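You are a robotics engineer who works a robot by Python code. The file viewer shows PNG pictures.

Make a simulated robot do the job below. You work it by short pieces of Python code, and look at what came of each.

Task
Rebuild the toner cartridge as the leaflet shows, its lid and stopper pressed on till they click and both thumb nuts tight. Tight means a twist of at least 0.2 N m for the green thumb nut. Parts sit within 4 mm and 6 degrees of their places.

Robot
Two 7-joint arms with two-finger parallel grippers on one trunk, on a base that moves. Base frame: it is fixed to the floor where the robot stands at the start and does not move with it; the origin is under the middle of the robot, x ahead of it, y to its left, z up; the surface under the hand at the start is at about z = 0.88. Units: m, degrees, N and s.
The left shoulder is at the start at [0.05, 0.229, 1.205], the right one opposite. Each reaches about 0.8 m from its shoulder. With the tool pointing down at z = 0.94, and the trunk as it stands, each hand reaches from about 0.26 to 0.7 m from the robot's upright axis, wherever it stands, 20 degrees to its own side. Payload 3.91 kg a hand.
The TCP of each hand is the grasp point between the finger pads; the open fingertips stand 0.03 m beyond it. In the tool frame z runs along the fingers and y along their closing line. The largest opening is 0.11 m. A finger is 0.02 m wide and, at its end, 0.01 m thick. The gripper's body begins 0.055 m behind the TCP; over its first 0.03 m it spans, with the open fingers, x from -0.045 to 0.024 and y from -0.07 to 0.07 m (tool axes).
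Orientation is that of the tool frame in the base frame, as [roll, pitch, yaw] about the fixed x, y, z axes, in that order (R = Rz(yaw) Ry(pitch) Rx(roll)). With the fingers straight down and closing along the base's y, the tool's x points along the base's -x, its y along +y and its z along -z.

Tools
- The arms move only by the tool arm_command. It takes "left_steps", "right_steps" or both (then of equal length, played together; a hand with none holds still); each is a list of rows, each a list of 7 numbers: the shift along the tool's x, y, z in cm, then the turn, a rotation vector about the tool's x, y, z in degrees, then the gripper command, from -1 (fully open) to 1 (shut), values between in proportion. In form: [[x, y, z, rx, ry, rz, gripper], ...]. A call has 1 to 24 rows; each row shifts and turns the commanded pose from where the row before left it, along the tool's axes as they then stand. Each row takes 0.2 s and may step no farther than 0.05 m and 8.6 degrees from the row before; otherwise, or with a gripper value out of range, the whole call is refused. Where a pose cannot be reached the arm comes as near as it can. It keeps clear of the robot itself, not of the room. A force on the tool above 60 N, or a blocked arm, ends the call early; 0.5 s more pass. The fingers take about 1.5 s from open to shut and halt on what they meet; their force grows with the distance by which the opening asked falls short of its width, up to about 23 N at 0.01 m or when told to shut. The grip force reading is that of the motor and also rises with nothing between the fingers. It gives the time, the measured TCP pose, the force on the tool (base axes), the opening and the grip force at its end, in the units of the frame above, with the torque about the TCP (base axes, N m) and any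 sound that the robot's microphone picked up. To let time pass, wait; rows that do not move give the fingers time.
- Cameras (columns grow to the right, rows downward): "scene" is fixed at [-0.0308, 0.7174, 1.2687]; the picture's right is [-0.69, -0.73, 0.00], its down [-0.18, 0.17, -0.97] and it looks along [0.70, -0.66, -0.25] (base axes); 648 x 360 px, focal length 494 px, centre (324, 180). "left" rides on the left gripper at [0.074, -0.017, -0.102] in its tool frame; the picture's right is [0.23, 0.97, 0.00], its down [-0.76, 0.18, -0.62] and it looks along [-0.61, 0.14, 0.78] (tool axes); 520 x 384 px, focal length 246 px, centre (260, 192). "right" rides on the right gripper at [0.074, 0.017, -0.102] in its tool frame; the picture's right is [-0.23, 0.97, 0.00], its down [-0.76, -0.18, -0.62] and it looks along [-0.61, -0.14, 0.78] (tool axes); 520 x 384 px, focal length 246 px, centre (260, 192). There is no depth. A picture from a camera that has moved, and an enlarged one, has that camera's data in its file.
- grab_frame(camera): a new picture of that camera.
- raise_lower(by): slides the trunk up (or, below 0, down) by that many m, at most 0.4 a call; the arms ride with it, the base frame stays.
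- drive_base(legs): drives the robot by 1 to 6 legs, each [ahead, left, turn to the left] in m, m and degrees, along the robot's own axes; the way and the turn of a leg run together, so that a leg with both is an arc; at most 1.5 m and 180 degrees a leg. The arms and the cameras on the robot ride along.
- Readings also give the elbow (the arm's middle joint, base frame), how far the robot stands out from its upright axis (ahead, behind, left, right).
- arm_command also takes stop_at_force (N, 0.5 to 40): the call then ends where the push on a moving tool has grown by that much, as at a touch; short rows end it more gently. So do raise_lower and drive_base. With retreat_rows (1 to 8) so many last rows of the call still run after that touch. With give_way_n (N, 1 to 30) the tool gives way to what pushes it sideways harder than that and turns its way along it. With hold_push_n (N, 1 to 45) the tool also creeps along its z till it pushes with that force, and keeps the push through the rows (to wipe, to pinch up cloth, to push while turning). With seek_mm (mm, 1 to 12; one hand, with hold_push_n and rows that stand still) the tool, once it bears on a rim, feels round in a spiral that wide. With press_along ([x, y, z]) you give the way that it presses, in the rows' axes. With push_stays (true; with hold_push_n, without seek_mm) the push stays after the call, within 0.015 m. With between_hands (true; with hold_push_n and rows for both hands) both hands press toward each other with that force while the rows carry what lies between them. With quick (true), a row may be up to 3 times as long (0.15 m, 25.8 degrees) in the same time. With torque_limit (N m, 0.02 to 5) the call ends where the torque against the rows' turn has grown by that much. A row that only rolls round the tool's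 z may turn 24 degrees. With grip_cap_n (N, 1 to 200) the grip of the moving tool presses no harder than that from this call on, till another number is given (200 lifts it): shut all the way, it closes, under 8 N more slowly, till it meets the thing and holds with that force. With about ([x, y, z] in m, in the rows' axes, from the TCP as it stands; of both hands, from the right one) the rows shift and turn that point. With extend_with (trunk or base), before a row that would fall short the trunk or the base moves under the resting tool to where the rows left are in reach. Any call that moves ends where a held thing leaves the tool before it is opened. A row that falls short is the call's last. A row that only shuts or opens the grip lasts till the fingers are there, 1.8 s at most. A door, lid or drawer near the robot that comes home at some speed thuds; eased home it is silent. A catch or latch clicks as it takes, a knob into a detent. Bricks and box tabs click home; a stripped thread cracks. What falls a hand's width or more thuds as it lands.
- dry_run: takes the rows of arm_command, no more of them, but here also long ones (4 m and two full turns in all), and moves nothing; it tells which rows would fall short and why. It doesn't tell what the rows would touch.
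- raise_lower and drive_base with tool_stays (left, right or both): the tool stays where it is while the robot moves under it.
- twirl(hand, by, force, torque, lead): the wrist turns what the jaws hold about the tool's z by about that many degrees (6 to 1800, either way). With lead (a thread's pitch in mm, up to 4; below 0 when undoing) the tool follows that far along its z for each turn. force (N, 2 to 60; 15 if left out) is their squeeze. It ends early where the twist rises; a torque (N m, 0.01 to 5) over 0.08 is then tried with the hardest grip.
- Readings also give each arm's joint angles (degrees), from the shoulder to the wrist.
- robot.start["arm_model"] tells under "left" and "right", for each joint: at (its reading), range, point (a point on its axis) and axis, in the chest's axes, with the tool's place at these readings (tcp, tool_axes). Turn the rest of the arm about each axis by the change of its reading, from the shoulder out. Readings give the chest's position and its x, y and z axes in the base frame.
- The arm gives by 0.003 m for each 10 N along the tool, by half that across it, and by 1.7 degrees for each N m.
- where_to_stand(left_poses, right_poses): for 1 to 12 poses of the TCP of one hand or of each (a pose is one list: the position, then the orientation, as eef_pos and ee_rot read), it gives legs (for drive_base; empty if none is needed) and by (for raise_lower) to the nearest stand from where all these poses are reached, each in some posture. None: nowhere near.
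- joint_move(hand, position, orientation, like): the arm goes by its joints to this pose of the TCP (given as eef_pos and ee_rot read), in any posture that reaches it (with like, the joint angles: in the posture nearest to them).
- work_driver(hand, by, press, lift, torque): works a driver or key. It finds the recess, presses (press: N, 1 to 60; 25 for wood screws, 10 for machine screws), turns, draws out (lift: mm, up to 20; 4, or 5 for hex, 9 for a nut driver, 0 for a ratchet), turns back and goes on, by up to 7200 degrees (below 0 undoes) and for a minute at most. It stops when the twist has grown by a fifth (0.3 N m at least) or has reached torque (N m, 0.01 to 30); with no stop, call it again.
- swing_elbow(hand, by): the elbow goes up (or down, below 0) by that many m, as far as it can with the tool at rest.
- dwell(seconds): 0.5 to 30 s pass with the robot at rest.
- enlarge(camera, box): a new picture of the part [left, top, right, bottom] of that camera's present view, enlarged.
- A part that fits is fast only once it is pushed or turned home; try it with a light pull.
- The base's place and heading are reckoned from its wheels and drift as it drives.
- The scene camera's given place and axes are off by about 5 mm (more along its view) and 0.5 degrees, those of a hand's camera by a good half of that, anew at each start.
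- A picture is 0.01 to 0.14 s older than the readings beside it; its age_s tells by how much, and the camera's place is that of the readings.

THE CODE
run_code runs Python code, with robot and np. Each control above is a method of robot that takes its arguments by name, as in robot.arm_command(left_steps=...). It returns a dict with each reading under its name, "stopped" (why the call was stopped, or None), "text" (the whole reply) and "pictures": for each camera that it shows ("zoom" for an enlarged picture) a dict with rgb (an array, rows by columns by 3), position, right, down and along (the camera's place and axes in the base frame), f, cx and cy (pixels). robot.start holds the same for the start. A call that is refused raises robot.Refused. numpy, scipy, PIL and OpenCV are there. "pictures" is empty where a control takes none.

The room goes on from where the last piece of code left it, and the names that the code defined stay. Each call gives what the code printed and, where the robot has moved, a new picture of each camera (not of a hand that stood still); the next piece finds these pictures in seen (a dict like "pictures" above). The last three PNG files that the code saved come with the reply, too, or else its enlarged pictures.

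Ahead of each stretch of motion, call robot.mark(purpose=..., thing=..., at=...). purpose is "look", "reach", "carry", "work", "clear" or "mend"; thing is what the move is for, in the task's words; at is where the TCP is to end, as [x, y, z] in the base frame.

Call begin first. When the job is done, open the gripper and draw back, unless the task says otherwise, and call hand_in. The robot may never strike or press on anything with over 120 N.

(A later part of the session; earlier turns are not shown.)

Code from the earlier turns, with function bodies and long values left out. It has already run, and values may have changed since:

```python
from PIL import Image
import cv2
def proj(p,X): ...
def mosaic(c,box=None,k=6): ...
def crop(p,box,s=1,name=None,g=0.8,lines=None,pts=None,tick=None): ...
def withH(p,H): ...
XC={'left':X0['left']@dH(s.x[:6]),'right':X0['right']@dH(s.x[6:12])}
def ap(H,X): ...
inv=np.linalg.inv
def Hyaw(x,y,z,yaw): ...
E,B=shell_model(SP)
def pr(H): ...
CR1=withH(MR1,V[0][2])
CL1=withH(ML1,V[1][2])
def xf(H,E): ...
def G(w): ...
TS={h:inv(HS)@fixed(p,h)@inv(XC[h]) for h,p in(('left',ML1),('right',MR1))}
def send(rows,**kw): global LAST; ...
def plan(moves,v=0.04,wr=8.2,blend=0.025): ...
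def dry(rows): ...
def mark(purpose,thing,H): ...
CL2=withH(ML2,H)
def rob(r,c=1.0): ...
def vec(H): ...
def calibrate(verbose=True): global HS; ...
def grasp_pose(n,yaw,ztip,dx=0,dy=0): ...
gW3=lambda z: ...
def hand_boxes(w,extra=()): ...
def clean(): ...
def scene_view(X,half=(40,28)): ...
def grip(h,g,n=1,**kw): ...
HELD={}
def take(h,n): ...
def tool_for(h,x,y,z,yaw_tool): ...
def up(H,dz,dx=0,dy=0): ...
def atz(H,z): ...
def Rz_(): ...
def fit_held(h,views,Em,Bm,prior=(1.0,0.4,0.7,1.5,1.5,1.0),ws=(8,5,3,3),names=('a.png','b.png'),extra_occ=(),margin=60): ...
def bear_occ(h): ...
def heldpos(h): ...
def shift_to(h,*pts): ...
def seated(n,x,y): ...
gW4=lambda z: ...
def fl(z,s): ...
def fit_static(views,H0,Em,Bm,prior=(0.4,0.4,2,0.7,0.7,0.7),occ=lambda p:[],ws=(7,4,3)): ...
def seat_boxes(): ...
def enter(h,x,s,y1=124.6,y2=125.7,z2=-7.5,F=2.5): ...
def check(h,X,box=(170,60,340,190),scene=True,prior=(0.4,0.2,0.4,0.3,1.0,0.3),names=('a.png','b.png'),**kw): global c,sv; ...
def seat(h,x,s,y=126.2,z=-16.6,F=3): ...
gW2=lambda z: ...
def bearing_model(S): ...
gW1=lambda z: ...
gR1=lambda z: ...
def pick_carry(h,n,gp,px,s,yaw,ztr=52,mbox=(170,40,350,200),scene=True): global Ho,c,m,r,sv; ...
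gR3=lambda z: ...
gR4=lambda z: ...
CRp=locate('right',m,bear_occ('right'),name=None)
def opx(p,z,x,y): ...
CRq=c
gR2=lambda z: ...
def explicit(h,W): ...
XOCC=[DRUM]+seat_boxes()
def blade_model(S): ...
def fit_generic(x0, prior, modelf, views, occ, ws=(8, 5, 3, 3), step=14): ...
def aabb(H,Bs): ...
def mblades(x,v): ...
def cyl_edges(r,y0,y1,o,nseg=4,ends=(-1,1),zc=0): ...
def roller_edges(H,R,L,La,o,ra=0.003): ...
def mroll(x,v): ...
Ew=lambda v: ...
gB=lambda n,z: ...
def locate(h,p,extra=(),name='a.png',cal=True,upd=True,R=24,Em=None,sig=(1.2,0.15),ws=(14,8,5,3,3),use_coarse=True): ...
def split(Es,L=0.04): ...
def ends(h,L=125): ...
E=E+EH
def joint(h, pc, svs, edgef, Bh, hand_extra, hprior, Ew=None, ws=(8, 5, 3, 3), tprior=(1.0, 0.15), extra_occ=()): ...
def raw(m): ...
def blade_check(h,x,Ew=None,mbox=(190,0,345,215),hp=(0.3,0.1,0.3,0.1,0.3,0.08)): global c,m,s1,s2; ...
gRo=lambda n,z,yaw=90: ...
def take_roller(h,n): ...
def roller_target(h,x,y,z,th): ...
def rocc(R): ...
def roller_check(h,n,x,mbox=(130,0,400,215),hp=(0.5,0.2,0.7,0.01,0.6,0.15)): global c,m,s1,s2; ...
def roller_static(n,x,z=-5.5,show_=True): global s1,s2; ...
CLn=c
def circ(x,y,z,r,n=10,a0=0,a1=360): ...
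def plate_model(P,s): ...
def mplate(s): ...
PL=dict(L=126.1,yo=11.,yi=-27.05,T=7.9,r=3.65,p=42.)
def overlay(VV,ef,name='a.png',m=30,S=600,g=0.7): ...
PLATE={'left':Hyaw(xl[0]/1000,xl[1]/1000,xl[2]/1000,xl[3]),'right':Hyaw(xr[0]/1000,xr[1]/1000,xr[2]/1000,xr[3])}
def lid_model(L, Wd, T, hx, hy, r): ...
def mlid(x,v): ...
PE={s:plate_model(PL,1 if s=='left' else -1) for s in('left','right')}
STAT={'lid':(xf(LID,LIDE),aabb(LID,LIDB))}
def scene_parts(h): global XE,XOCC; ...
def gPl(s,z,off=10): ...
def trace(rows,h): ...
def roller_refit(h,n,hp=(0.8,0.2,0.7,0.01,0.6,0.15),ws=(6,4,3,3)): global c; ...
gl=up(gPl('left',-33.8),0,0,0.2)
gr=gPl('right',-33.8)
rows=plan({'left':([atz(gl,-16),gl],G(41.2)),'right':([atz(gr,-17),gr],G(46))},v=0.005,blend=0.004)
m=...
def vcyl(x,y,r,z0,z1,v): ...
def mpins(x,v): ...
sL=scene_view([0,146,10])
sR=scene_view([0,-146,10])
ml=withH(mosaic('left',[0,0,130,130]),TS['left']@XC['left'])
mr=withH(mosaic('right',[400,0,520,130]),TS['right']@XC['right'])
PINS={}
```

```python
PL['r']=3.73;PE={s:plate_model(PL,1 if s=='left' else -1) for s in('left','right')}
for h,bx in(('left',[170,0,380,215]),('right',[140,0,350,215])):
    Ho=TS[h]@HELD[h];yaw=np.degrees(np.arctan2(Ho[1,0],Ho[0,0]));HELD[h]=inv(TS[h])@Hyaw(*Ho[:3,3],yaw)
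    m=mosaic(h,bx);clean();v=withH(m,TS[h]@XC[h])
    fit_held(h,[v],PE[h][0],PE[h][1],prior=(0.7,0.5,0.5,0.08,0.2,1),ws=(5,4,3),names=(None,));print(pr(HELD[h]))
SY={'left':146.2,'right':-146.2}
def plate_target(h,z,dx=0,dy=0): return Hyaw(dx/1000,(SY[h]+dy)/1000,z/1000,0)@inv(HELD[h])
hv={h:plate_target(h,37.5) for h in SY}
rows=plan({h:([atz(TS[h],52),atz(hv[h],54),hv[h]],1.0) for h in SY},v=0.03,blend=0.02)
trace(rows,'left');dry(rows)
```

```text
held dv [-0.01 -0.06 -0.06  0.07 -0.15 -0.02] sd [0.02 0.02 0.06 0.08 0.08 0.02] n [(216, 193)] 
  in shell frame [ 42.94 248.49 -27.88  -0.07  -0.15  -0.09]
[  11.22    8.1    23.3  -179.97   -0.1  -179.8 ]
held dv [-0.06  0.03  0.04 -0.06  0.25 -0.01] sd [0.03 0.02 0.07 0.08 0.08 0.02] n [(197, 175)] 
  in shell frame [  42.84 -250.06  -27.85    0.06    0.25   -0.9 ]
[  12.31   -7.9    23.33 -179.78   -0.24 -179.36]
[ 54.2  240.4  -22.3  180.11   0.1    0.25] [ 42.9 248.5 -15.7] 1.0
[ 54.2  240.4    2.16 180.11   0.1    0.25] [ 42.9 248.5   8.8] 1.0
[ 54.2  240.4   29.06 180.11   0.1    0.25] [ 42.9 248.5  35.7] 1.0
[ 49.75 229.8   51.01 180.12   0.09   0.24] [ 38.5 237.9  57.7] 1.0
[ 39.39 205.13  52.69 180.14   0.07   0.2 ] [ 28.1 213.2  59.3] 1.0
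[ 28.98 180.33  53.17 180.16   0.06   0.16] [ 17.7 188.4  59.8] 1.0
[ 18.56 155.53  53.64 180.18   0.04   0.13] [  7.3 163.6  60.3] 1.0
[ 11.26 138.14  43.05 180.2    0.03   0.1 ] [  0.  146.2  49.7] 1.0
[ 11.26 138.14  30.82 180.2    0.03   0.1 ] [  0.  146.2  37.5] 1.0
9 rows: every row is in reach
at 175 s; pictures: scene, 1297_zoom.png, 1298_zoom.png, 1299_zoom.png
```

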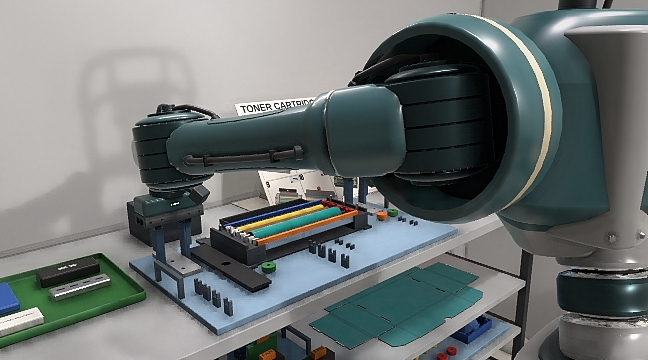

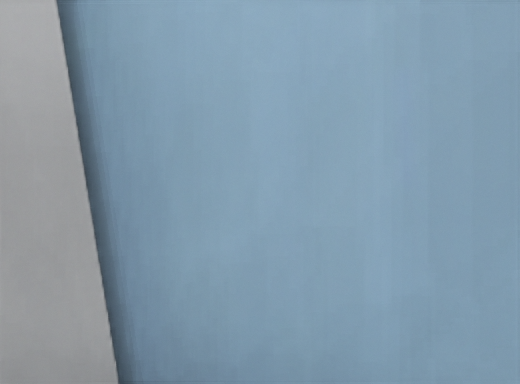

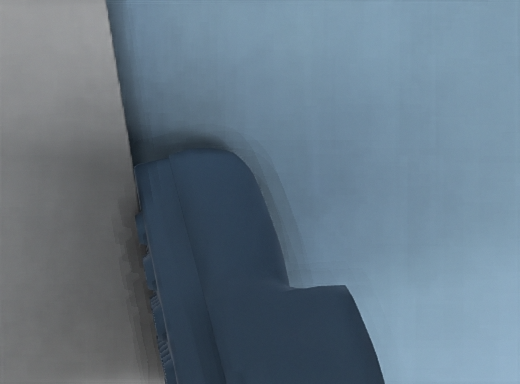

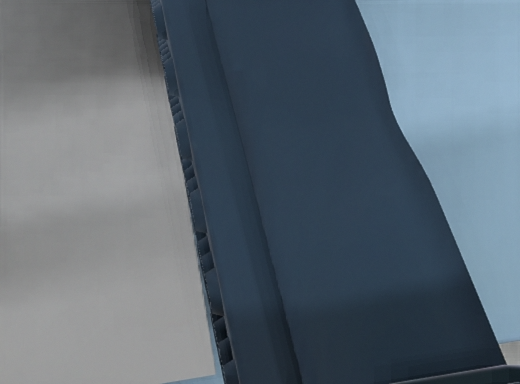

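```python
mark('carry','end plates',hv['left']);r=send(rows)
def heldbox(h,Bm):
    return aabb(HELD[h],Bm)
def plate_check(h,name,bx=None,hp=(0.3,0.15,0.3,0.2,0.4,0.2)):
    scene_parts(h);bx=bx or ([60,0,400,215] if h=='left' else [120,0,460,215])
    m=mosaic(h,bx);ex=[(a-0.001,b+0.001) for a,b in heldbox(h,PE[h][1])]
    locate(h,m,extra=ex,name=None)
    sv=scene_view([0,SY[h],25],half=(45,28))
    c=joint(h,raw(m),[sv],lambda Ho,p:xf(Ho,PE[h][0]),PE[h][1],ex,hp,ws=(5,4,3,3),extra_occ=XOCC)
    Ho=TS[h]@HELD[h]
    print(' hole bottoms',[(ap(Ho,np.array([x,0,-8])/1000)*1000).round(2).tolist() for x in(-42,0,42)])
    pins=[]
    for x,z in((-42,18),(0,25.7),(42,18)): pins+=[(*e,(255,0,255)) for e in circ(x,SY[h],z-1.2,3)]
    a=crop(c,[0,0,c['rgb'].shape[1],c['rgb'].shape[0]],0.6,lines=[e for e in xf(Ho,PE[h][0])+pins+[(*e,(255,0,0)) for e in E] if (e[0]-c['position'])@c['along']>0.03 and (e[1]-c['position'])@c['along']>0.03],g=0.6)
    b=crop(sv,[0,30,540,300],a.shape[1]/540,lines=xf(Ho,PE[h][0])+pins,g=0.6)
    Image.fromarray(np.vstack([a,b[:,:a.shape[1]] if b.shape[1]>=a.shape[1] else cv2.resize(b,(a.shape[1],b.shape[0]))])).save(name);clean()
plate_check('left','a.png');plate_check('right','b.png')
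```

```text
t 177.7 stopped None
  left read [ 11.48 137.83  30.2  180.14   0.01  -0.22] est [ 11.26 138.14  30.82 180.2    0.03   0.1 ] F [-0.5, 0.4, -0.5] T [-0.01, -0.02, 0.01] w 0.037 gf 23.0 q [86.5, 19.6, -89.4, 65.8, 87.4, -88.2, 45.1]
  right read [  10.86 -138.29   33.37  180.74   -0.29    0.68] est [  12.25 -138.18   30.85  180.64    0.22    0.23] F [0.5, 0.5, -0.2] T [-0.02, 0.0, -0.01] w 0.0371 gf 22.8 q [86.3, 28.5, -88.8, 72.5, -93.2, 87.7, -135.4]
  ["left joints allow a turn about the tool's z of: [210.0, -120.0]", "right joints allow a turn about the tool's z of: [310.0, -30.0]"]
locate left n 495 inl 393 med 0.56 coarse 2.29 
  vision [ 11.35 137.11  30.   180.32  -0.27  -0.36] 
  pred   [ 11.26 138.14  30.82 180.2    0.03   0.1 ] 
  read   [ 11.54 137.15  30.26 180.18   0.05  -0.18] sd [0.07 0.07 0.06 0.04 0.06 0.02]
joint tool [ 11.34 136.95  30.13 180.3   -0.34  -0.33] read [ 11.54 137.15  30.26 180.18   0.05  -0.18] 
 held dv [ 0.02 -0.02 -0.13  0.39  0.04  0.01] in shell [  0.09 144.93  37.08  -0.02   0.47   0.09] inl [(486, 400), (207, 185), (93, 90)]
 hole bottoms [[-41.97, 144.87, 29.43], [0.02, 144.93, 29.08], [42.02, 144.99, 28.73]]
locate right n 423 inl 312 med 0.71 coarse 1.67 
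  vision [  12.11 -138.68   31.41  180.72   -0.09    0.79] 
  pred   [  12.25 -138.18   30.85  180.64    0.22    0.23] 
  read   [  10.71 -138.98   32.79  180.72   -0.3     0.69] sd [0.09 0.07 0.14 0.07 0.08 0.04]
joint tool [  12.19 -138.75   31.92  180.71    0.03    0.55] read [  10.71 -138.98   32.79  180.72   -0.3     0.69] 
 held dv [ 0.02  0.   -0.11 -0.31  0.15  0.03] in shell [  -0.11 -146.8    38.58    0.5    -0.16    0.04] inl [(420, 321), (194, 182), (77, 67)]
 hole bottoms [[-42.09, -146.76, 30.46], [-0.09, -146.73, 30.58], [41.91, -146.7, 30.7]]
at 178 s; pictures: scene, right, left, a.png, b.png
```

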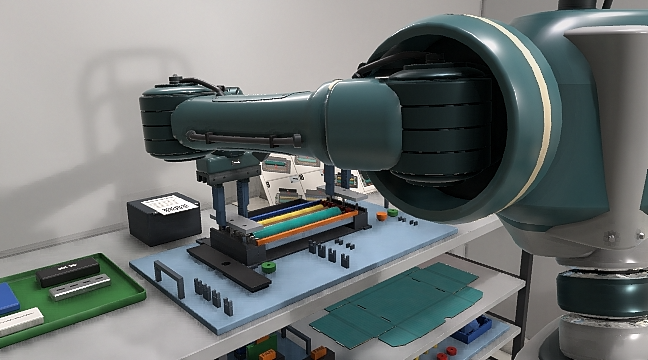

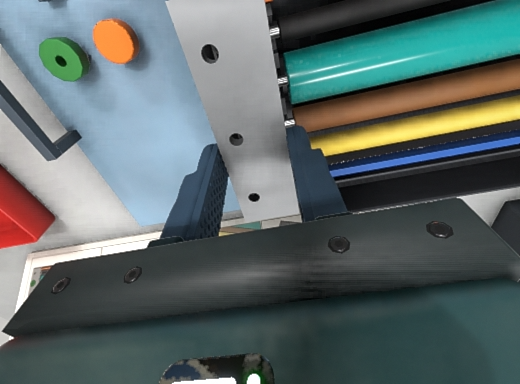

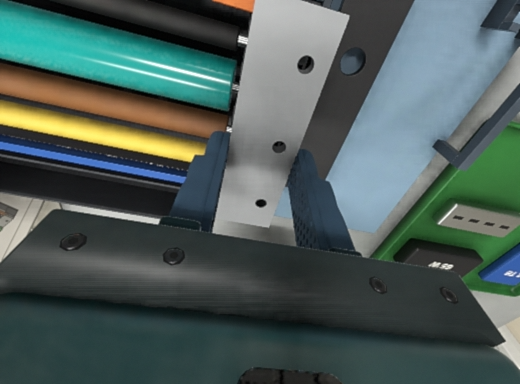

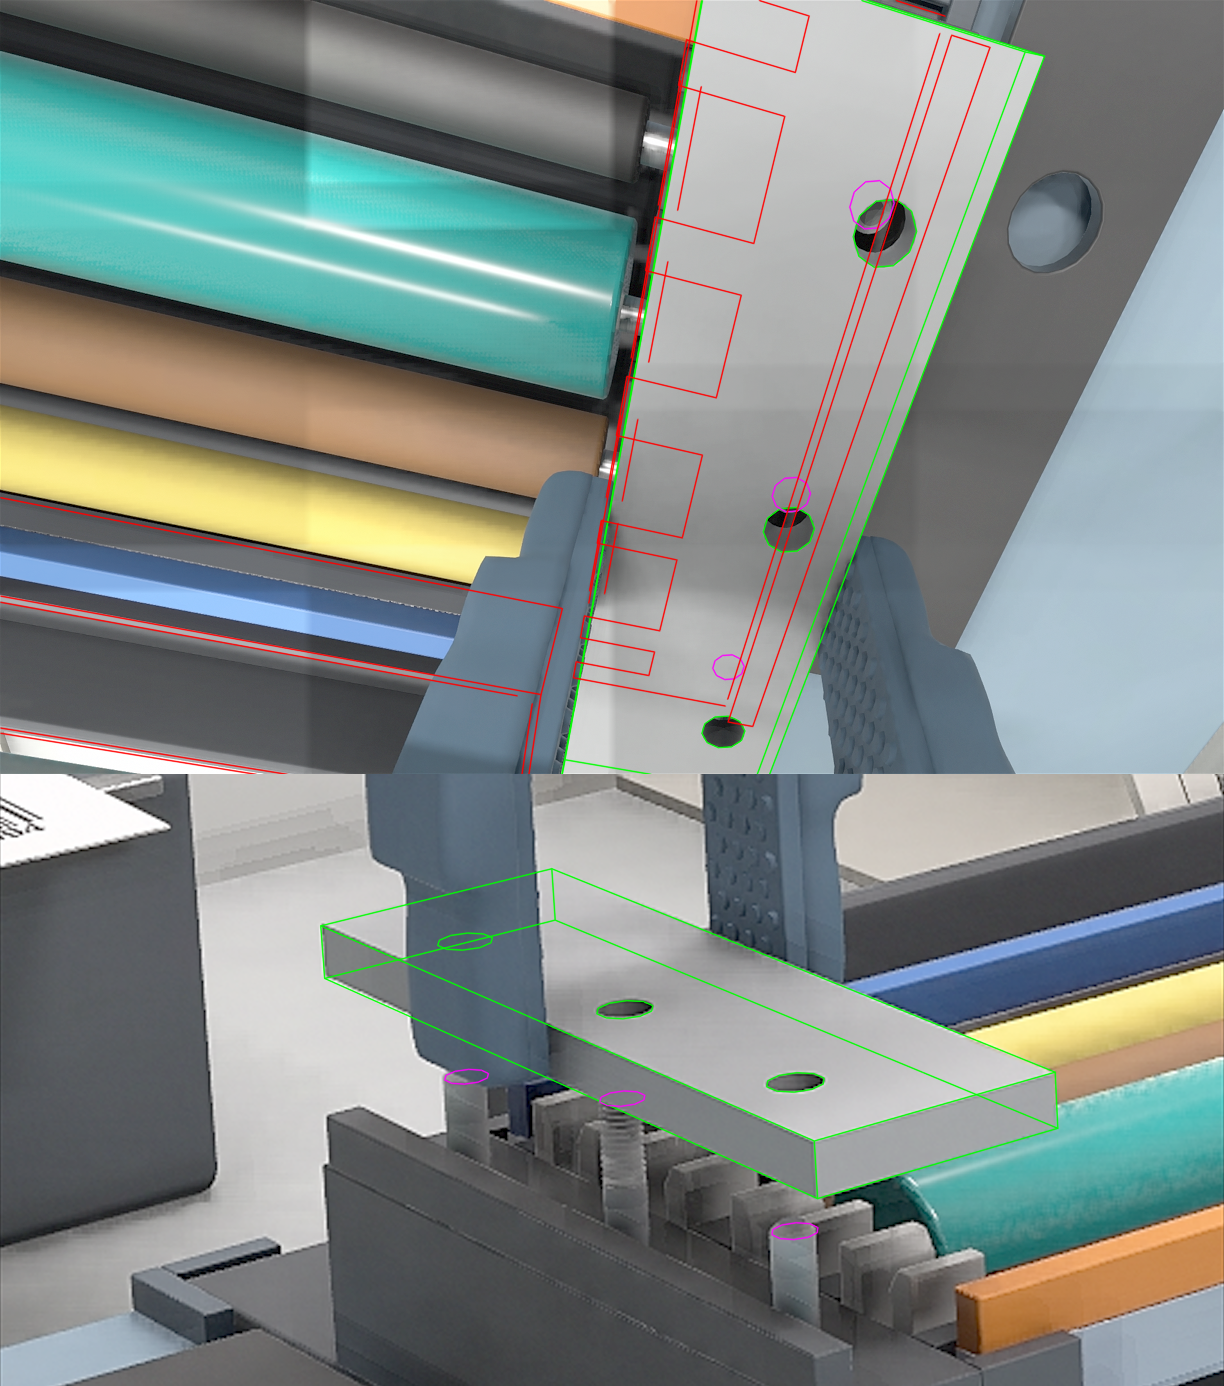

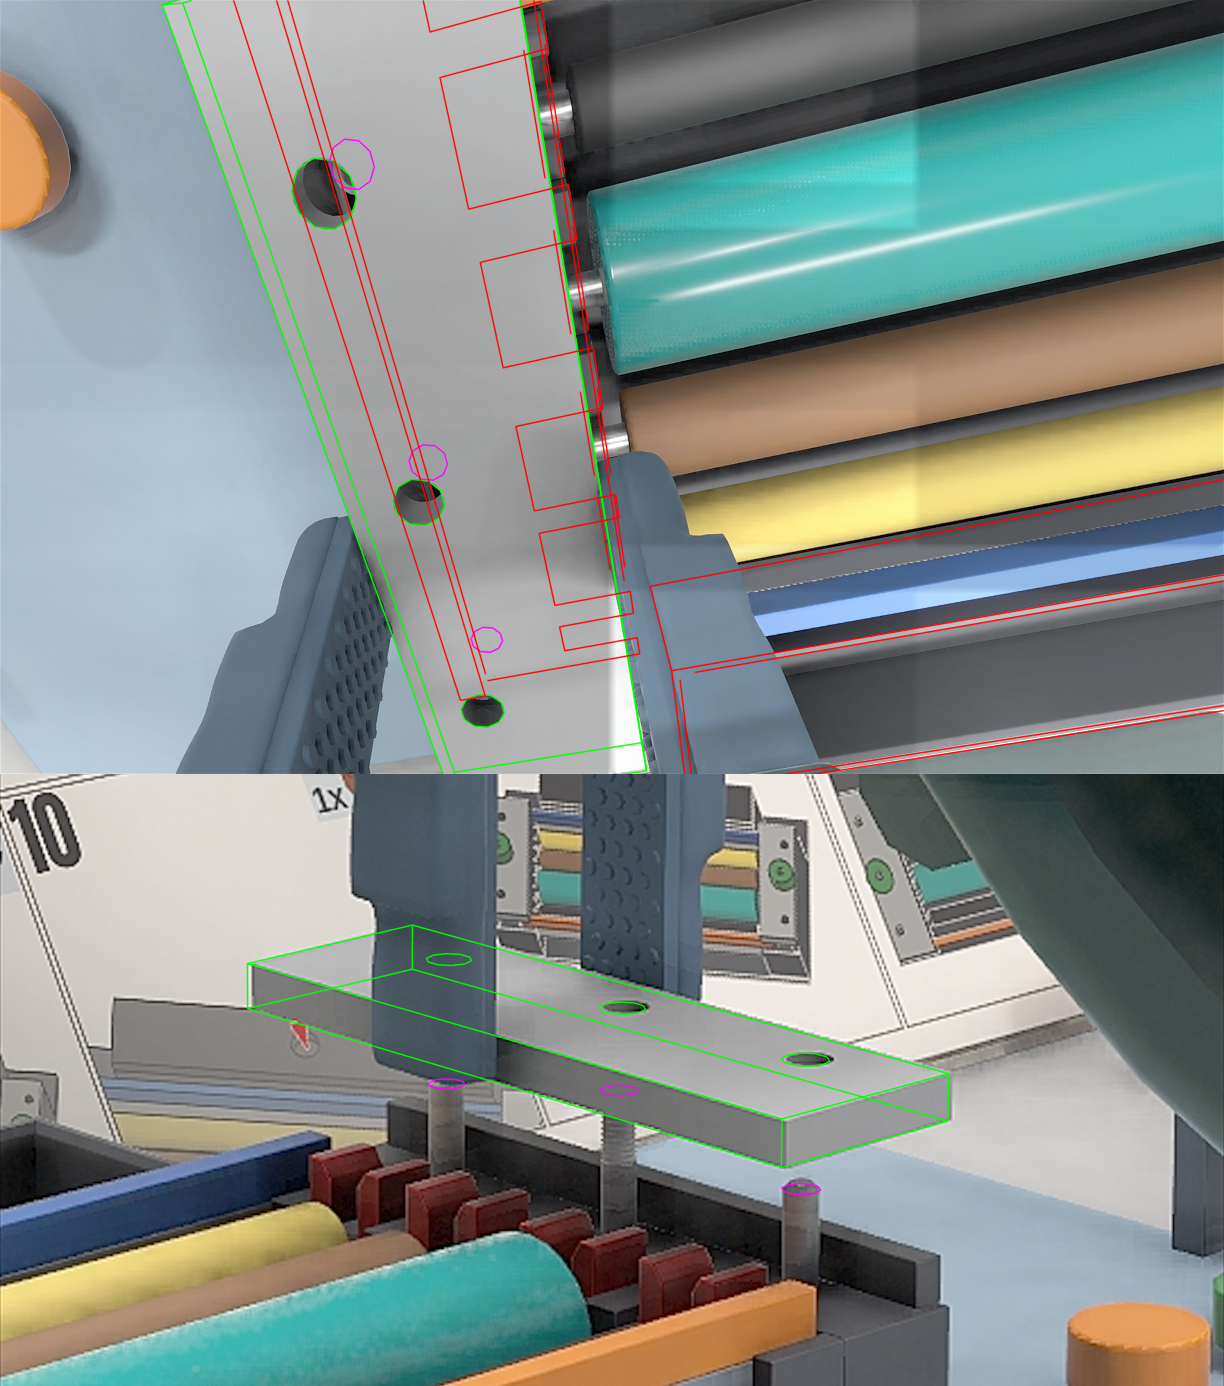

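```python
W={h:[plate_target(h,36.0,dy=0.15 if h=='right' else 0),plate_target(h,27.8,dy=0.15 if h=='right' else 0)] for h in SY}
mark('carry','end plates',W['left'][-1])
rows=plan({h:(W[h],1.0) for h in SY},v=0.002,blend=0.001)
r=send(rows,stop_at_force=5.5)
plate_check('left','a.png');plate_check('right','b.png')
```

```text
t 179.4 stopped None
  left read [ 13.28 138.47  22.6  180.14  -0.39   0.18] est [ 11.29 138.2   20.94 180.21  -0.36   0.14] F [0.1, -0.7, -0.8] T [0.0, 0.0, 0.0] w 0.037 gf 22.8 q [85.8, 19.6, -89.8, 65.8, 86.5, -87.4, 45.1]
  right read [  11.19 -138.19   21.47  180.74    0.11    0.38] est [  12.28 -138.07   21.03  180.68    0.53    0.38] F [-0.1, 0.5, -1.3] T [0.0, -0.05, 0.01] w 0.037 gf 23.0 q [85.3, 28.0, -89.3, 71.6, -93.8, 87.0, -135.7]
  ["left joints allow a turn about the tool's z of: [210.0, -120.0]", "right joints allow a turn about the tool's z of: [310.0, -30.0]"]
locate left n 470 inl 383 med 0.51 coarse 2.27 
  vision [ 12.2  138.96  21.37 180.32  -0.64  -0.08] 
  pred   [ 11.29 138.2   20.94 180.21  -0.36   0.14] 
  read   [ 12.91 139.32  21.29 180.15  -0.37   0.19] sd [0.06 0.05 0.05 0.04 0.06 0.02]
joint tool [ 12.19 138.89  21.44 180.3   -0.67  -0.04] read [ 12.91 139.32  21.29 180.15  -0.37   0.19] 
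 held dv [ 0.01  0.   -0.02  0.18 -0.03  0.  ] in shell [  0.9  146.83  28.4    0.13   0.15   0.09] inl [(465, 378), (204, 183), (92, 91)]
 hole bottoms [[-41.12, 146.79, 20.51], [0.88, 146.85, 20.4], [42.88, 146.91, 20.29]]
locate right n 368 inl 283 med 0.52 coarse 1.98 
  vision [  12.13 -138.66   19.5   180.71    0.19    0.13] 
  pred   [  12.28 -138.07   21.03  180.68    0.53    0.38] 
  read   [  11.12 -138.9    20.8   180.76    0.08    0.32] sd [0.09 0.07 0.14 0.07 0.1  0.04]
joint tool [  12.09 -138.61   19.88  180.69    0.37    0.08] read [  11.12 -138.9    20.8   180.76    0.08    0.32] 
 held dv [-0.   -0.01  0.03 -0.15 -0.05 -0.02] in shell [  -0.15 -146.63   26.66    0.31    0.26    0.03] inl [(371, 291), (192, 180), (80, 67)]
 hole bottoms [[-42.19, -146.61, 18.84], [-0.19, -146.58, 18.66], [41.81, -146.56, 18.47]]
at 179 s; pictures: scene, right, left, a.png, b.png
```

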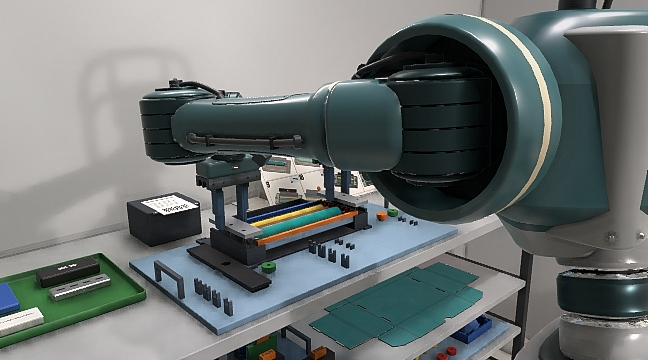

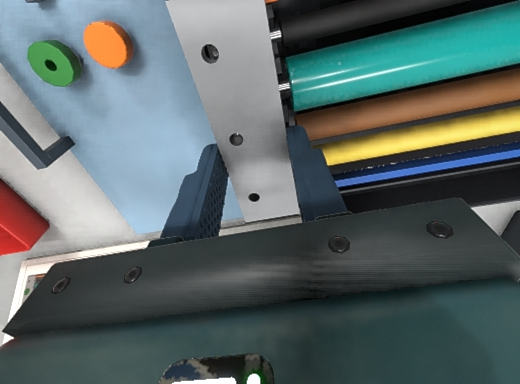

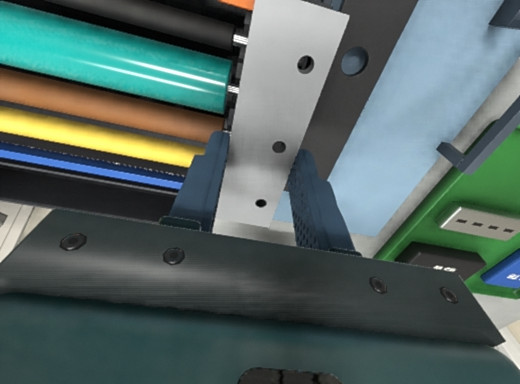

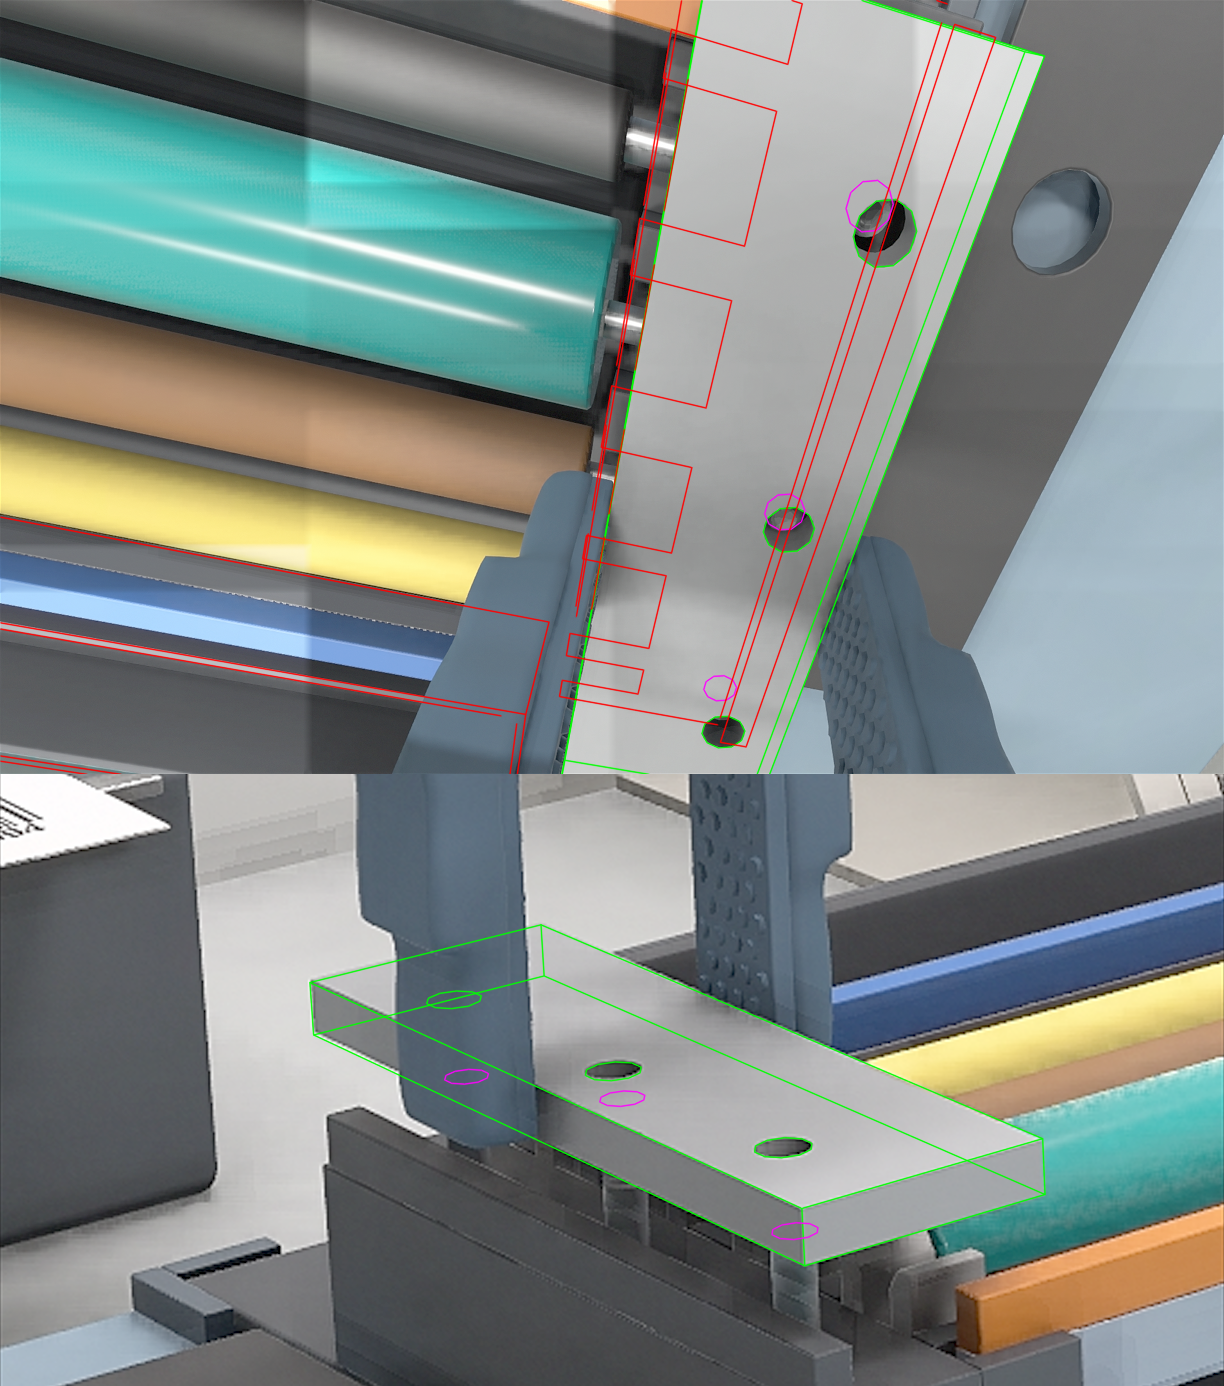

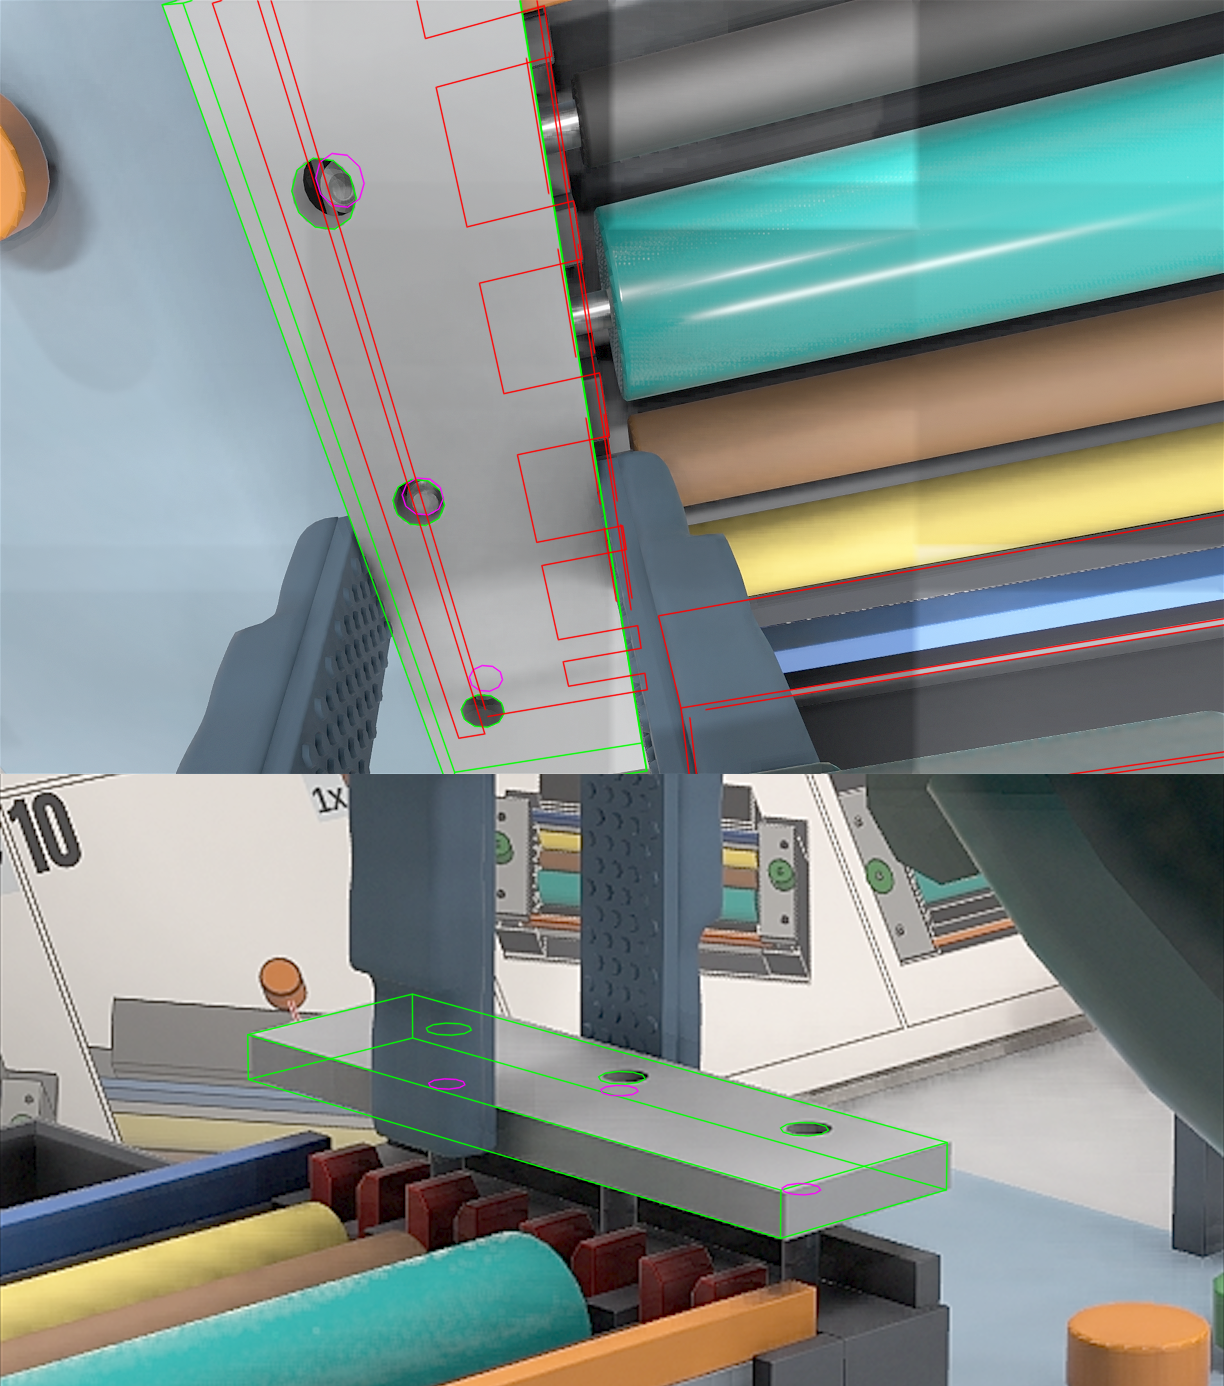

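```python
W={'left':[plate_target('left',26.8,dx=0.2,dy=0.1),plate_target('left',15.6,dx=0.2,dy=0.1)],'right':[plate_target('right',26),plate_target('right',15.6)]}
mark('carry','end plates',W['left'][-1])
rows=plan({h:(W[h],1.0) for h in SY},v=0.002,blend=0.001)
r=send(rows,stop_at_force=6)
plate_check('left','a.png');plate_check('right','b.png')
```

```text
t 181.4 stopped None
  left read [ 11.95 139.88  10.4  180.14  -0.09   0.38] est [ 11.49 138.32   8.69 180.22  -0.54   0.11] F [1.0, 0.4, 0.6] T [0.02, 0.03, -0.04] w 0.037 gf 23.3 q [84.5, 19.8, -89.9, 66.0, 85.7, -86.0, 45.2]
  right read [  11.31 -138.85   11.77  180.74    0.41    0.58] est [  12.28 -138.23    8.83  180.65    0.68    0.33] F [1.2, -0.8, 2.7] T [0.06, 0.14, 0.05] w 0.037 gf 22.5 q [84.4, 27.7, -89.8, 71.5, -94.7, 85.9, -135.5]
  ["left joints allow a turn about the tool's z of: [210.0, -130.0]", "right joints allow a turn about the tool's z of: [310.0, -30.0]"]
locate left n 415 inl 340 med 0.44 coarse 2.45 
  vision [ 11.53 138.5    9.31 180.3   -0.31   0.12] 
  pred   [ 11.49 138.32   8.69 180.22  -0.54   0.11] 
  read   [ 12.62 139.4    9.46 180.15   0.01   0.43] sd [0.04 0.05 0.05 0.03 0.06 0.02]
joint tool [ 11.53 138.47   9.31 180.29  -0.35   0.21] read [ 12.62 139.4    9.46 180.15   0.01   0.43] 
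 held dv [-0.01  0.01  0.01  0.1  -0.06 -0.  ] in shell [  0.23 146.47  16.16  -0.3   -0.16   0.07] inl [(397, 340), (164, 147), (78, 77)]
 hole bottoms [[-41.75, 146.37, 8.04], [0.25, 146.43, 8.16], [42.25, 146.48, 8.28]]
locate right n 279 inl 187 med 0.47 coarse 2.11 
  vision [  12.32 -137.76    9.52  180.77    0.51    0.07] 
  pred   [  12.28 -138.23    8.83  180.65    0.68    0.33] 
  read   [  11.34 -138.43   11.11  180.83    0.4     0.58] sd [0.08 0.06 0.14 0.09 0.1  0.04]
joint tool [  12.26 -137.82    9.36  180.74    0.62    0.48] read [  11.34 -138.43   11.11  180.83    0.4     0.58] 
 held dv [ 0.   -0.02  0.03 -0.09 -0.02 -0.01] in shell [  -0.02 -145.83   16.05    0.16   -0.16    0.09] inl [(266, 176), (156, 141), (59, 43)]
 hole bottoms [[-42.0, -145.87, 7.93], [0.0, -145.81, 8.05], [42.0, -145.74, 8.17]]
at 181 s; pictures: scene, right, left, a.png, b.png
```

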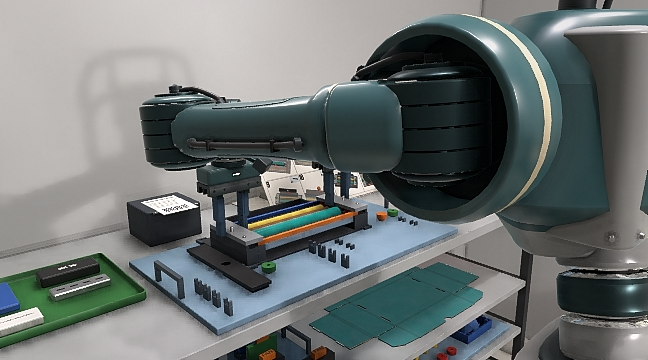

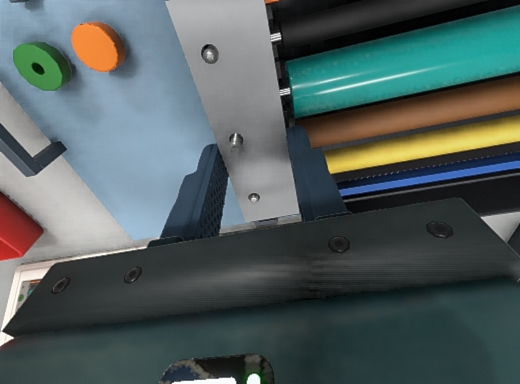

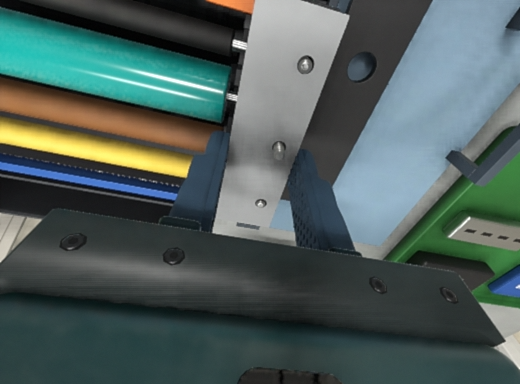

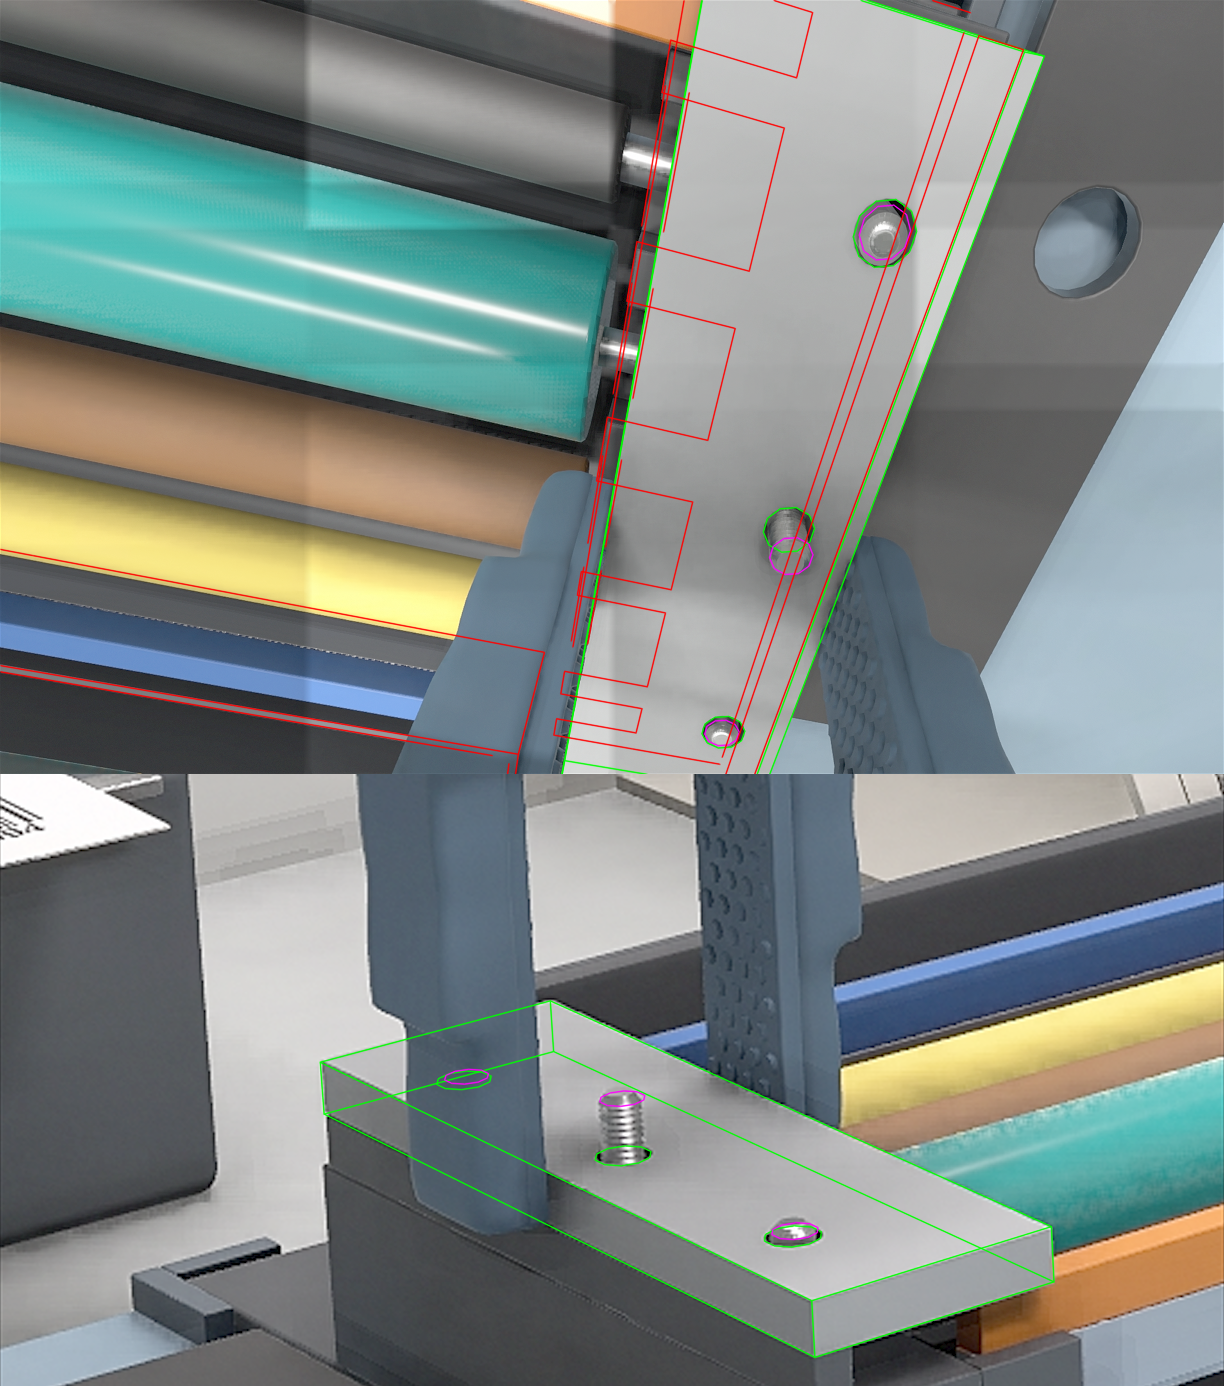

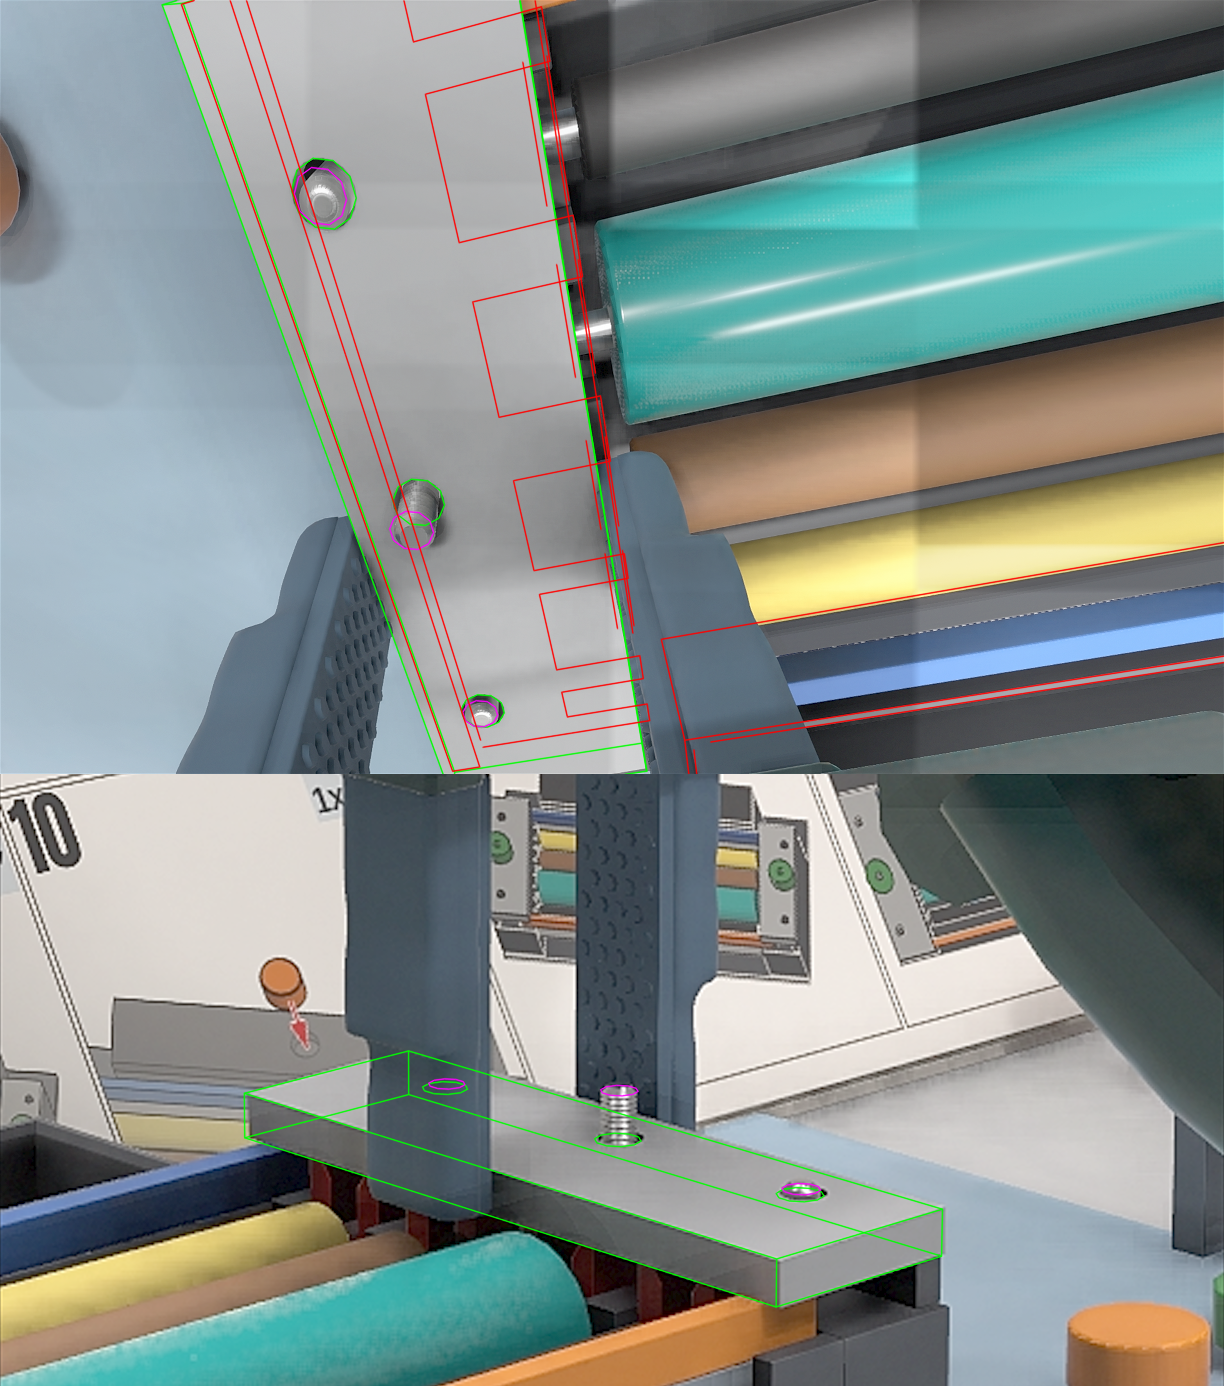

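```python
for h in SY: PLATE[h]=TS[h]@HELD[h]
mr=withH(mosaic('right',[0,0,160,120]),TS['right']@XC['right'])
sn=scene_view([-100,137,-28],half=(25,16));sn2=scene_view([-53,-236,-28],half=(30,18))
def around(v,X,hw,S=450,g=0.6,lines=None):
    u=proj(v,np.array(X)/1000);k=v['f']*hw/1000/np.linalg.norm(np.array(X)/1000-v['position'])
    return cv2.resize(crop(v,[u[0]-k,u[1]-k,u[0]+k,u[1]+k],S/(2*k),g=g,lines=lines),(S,S))
Image.fromarray(np.vstack([np.hstack([around(sn,[-100,137,-28],22),around(sn2,[-52,-257,-28],22),around(sn2,[-54,-215.5,-28],22)]),np.hstack([around(CL2,[-100,137,-28],22),around(mr,[-52,-257,-28],25),around(mr,[-54,-215.5,-28],25)])])).save('a.png');clean()
```

```text
at 181 s; pictures: a.png
```

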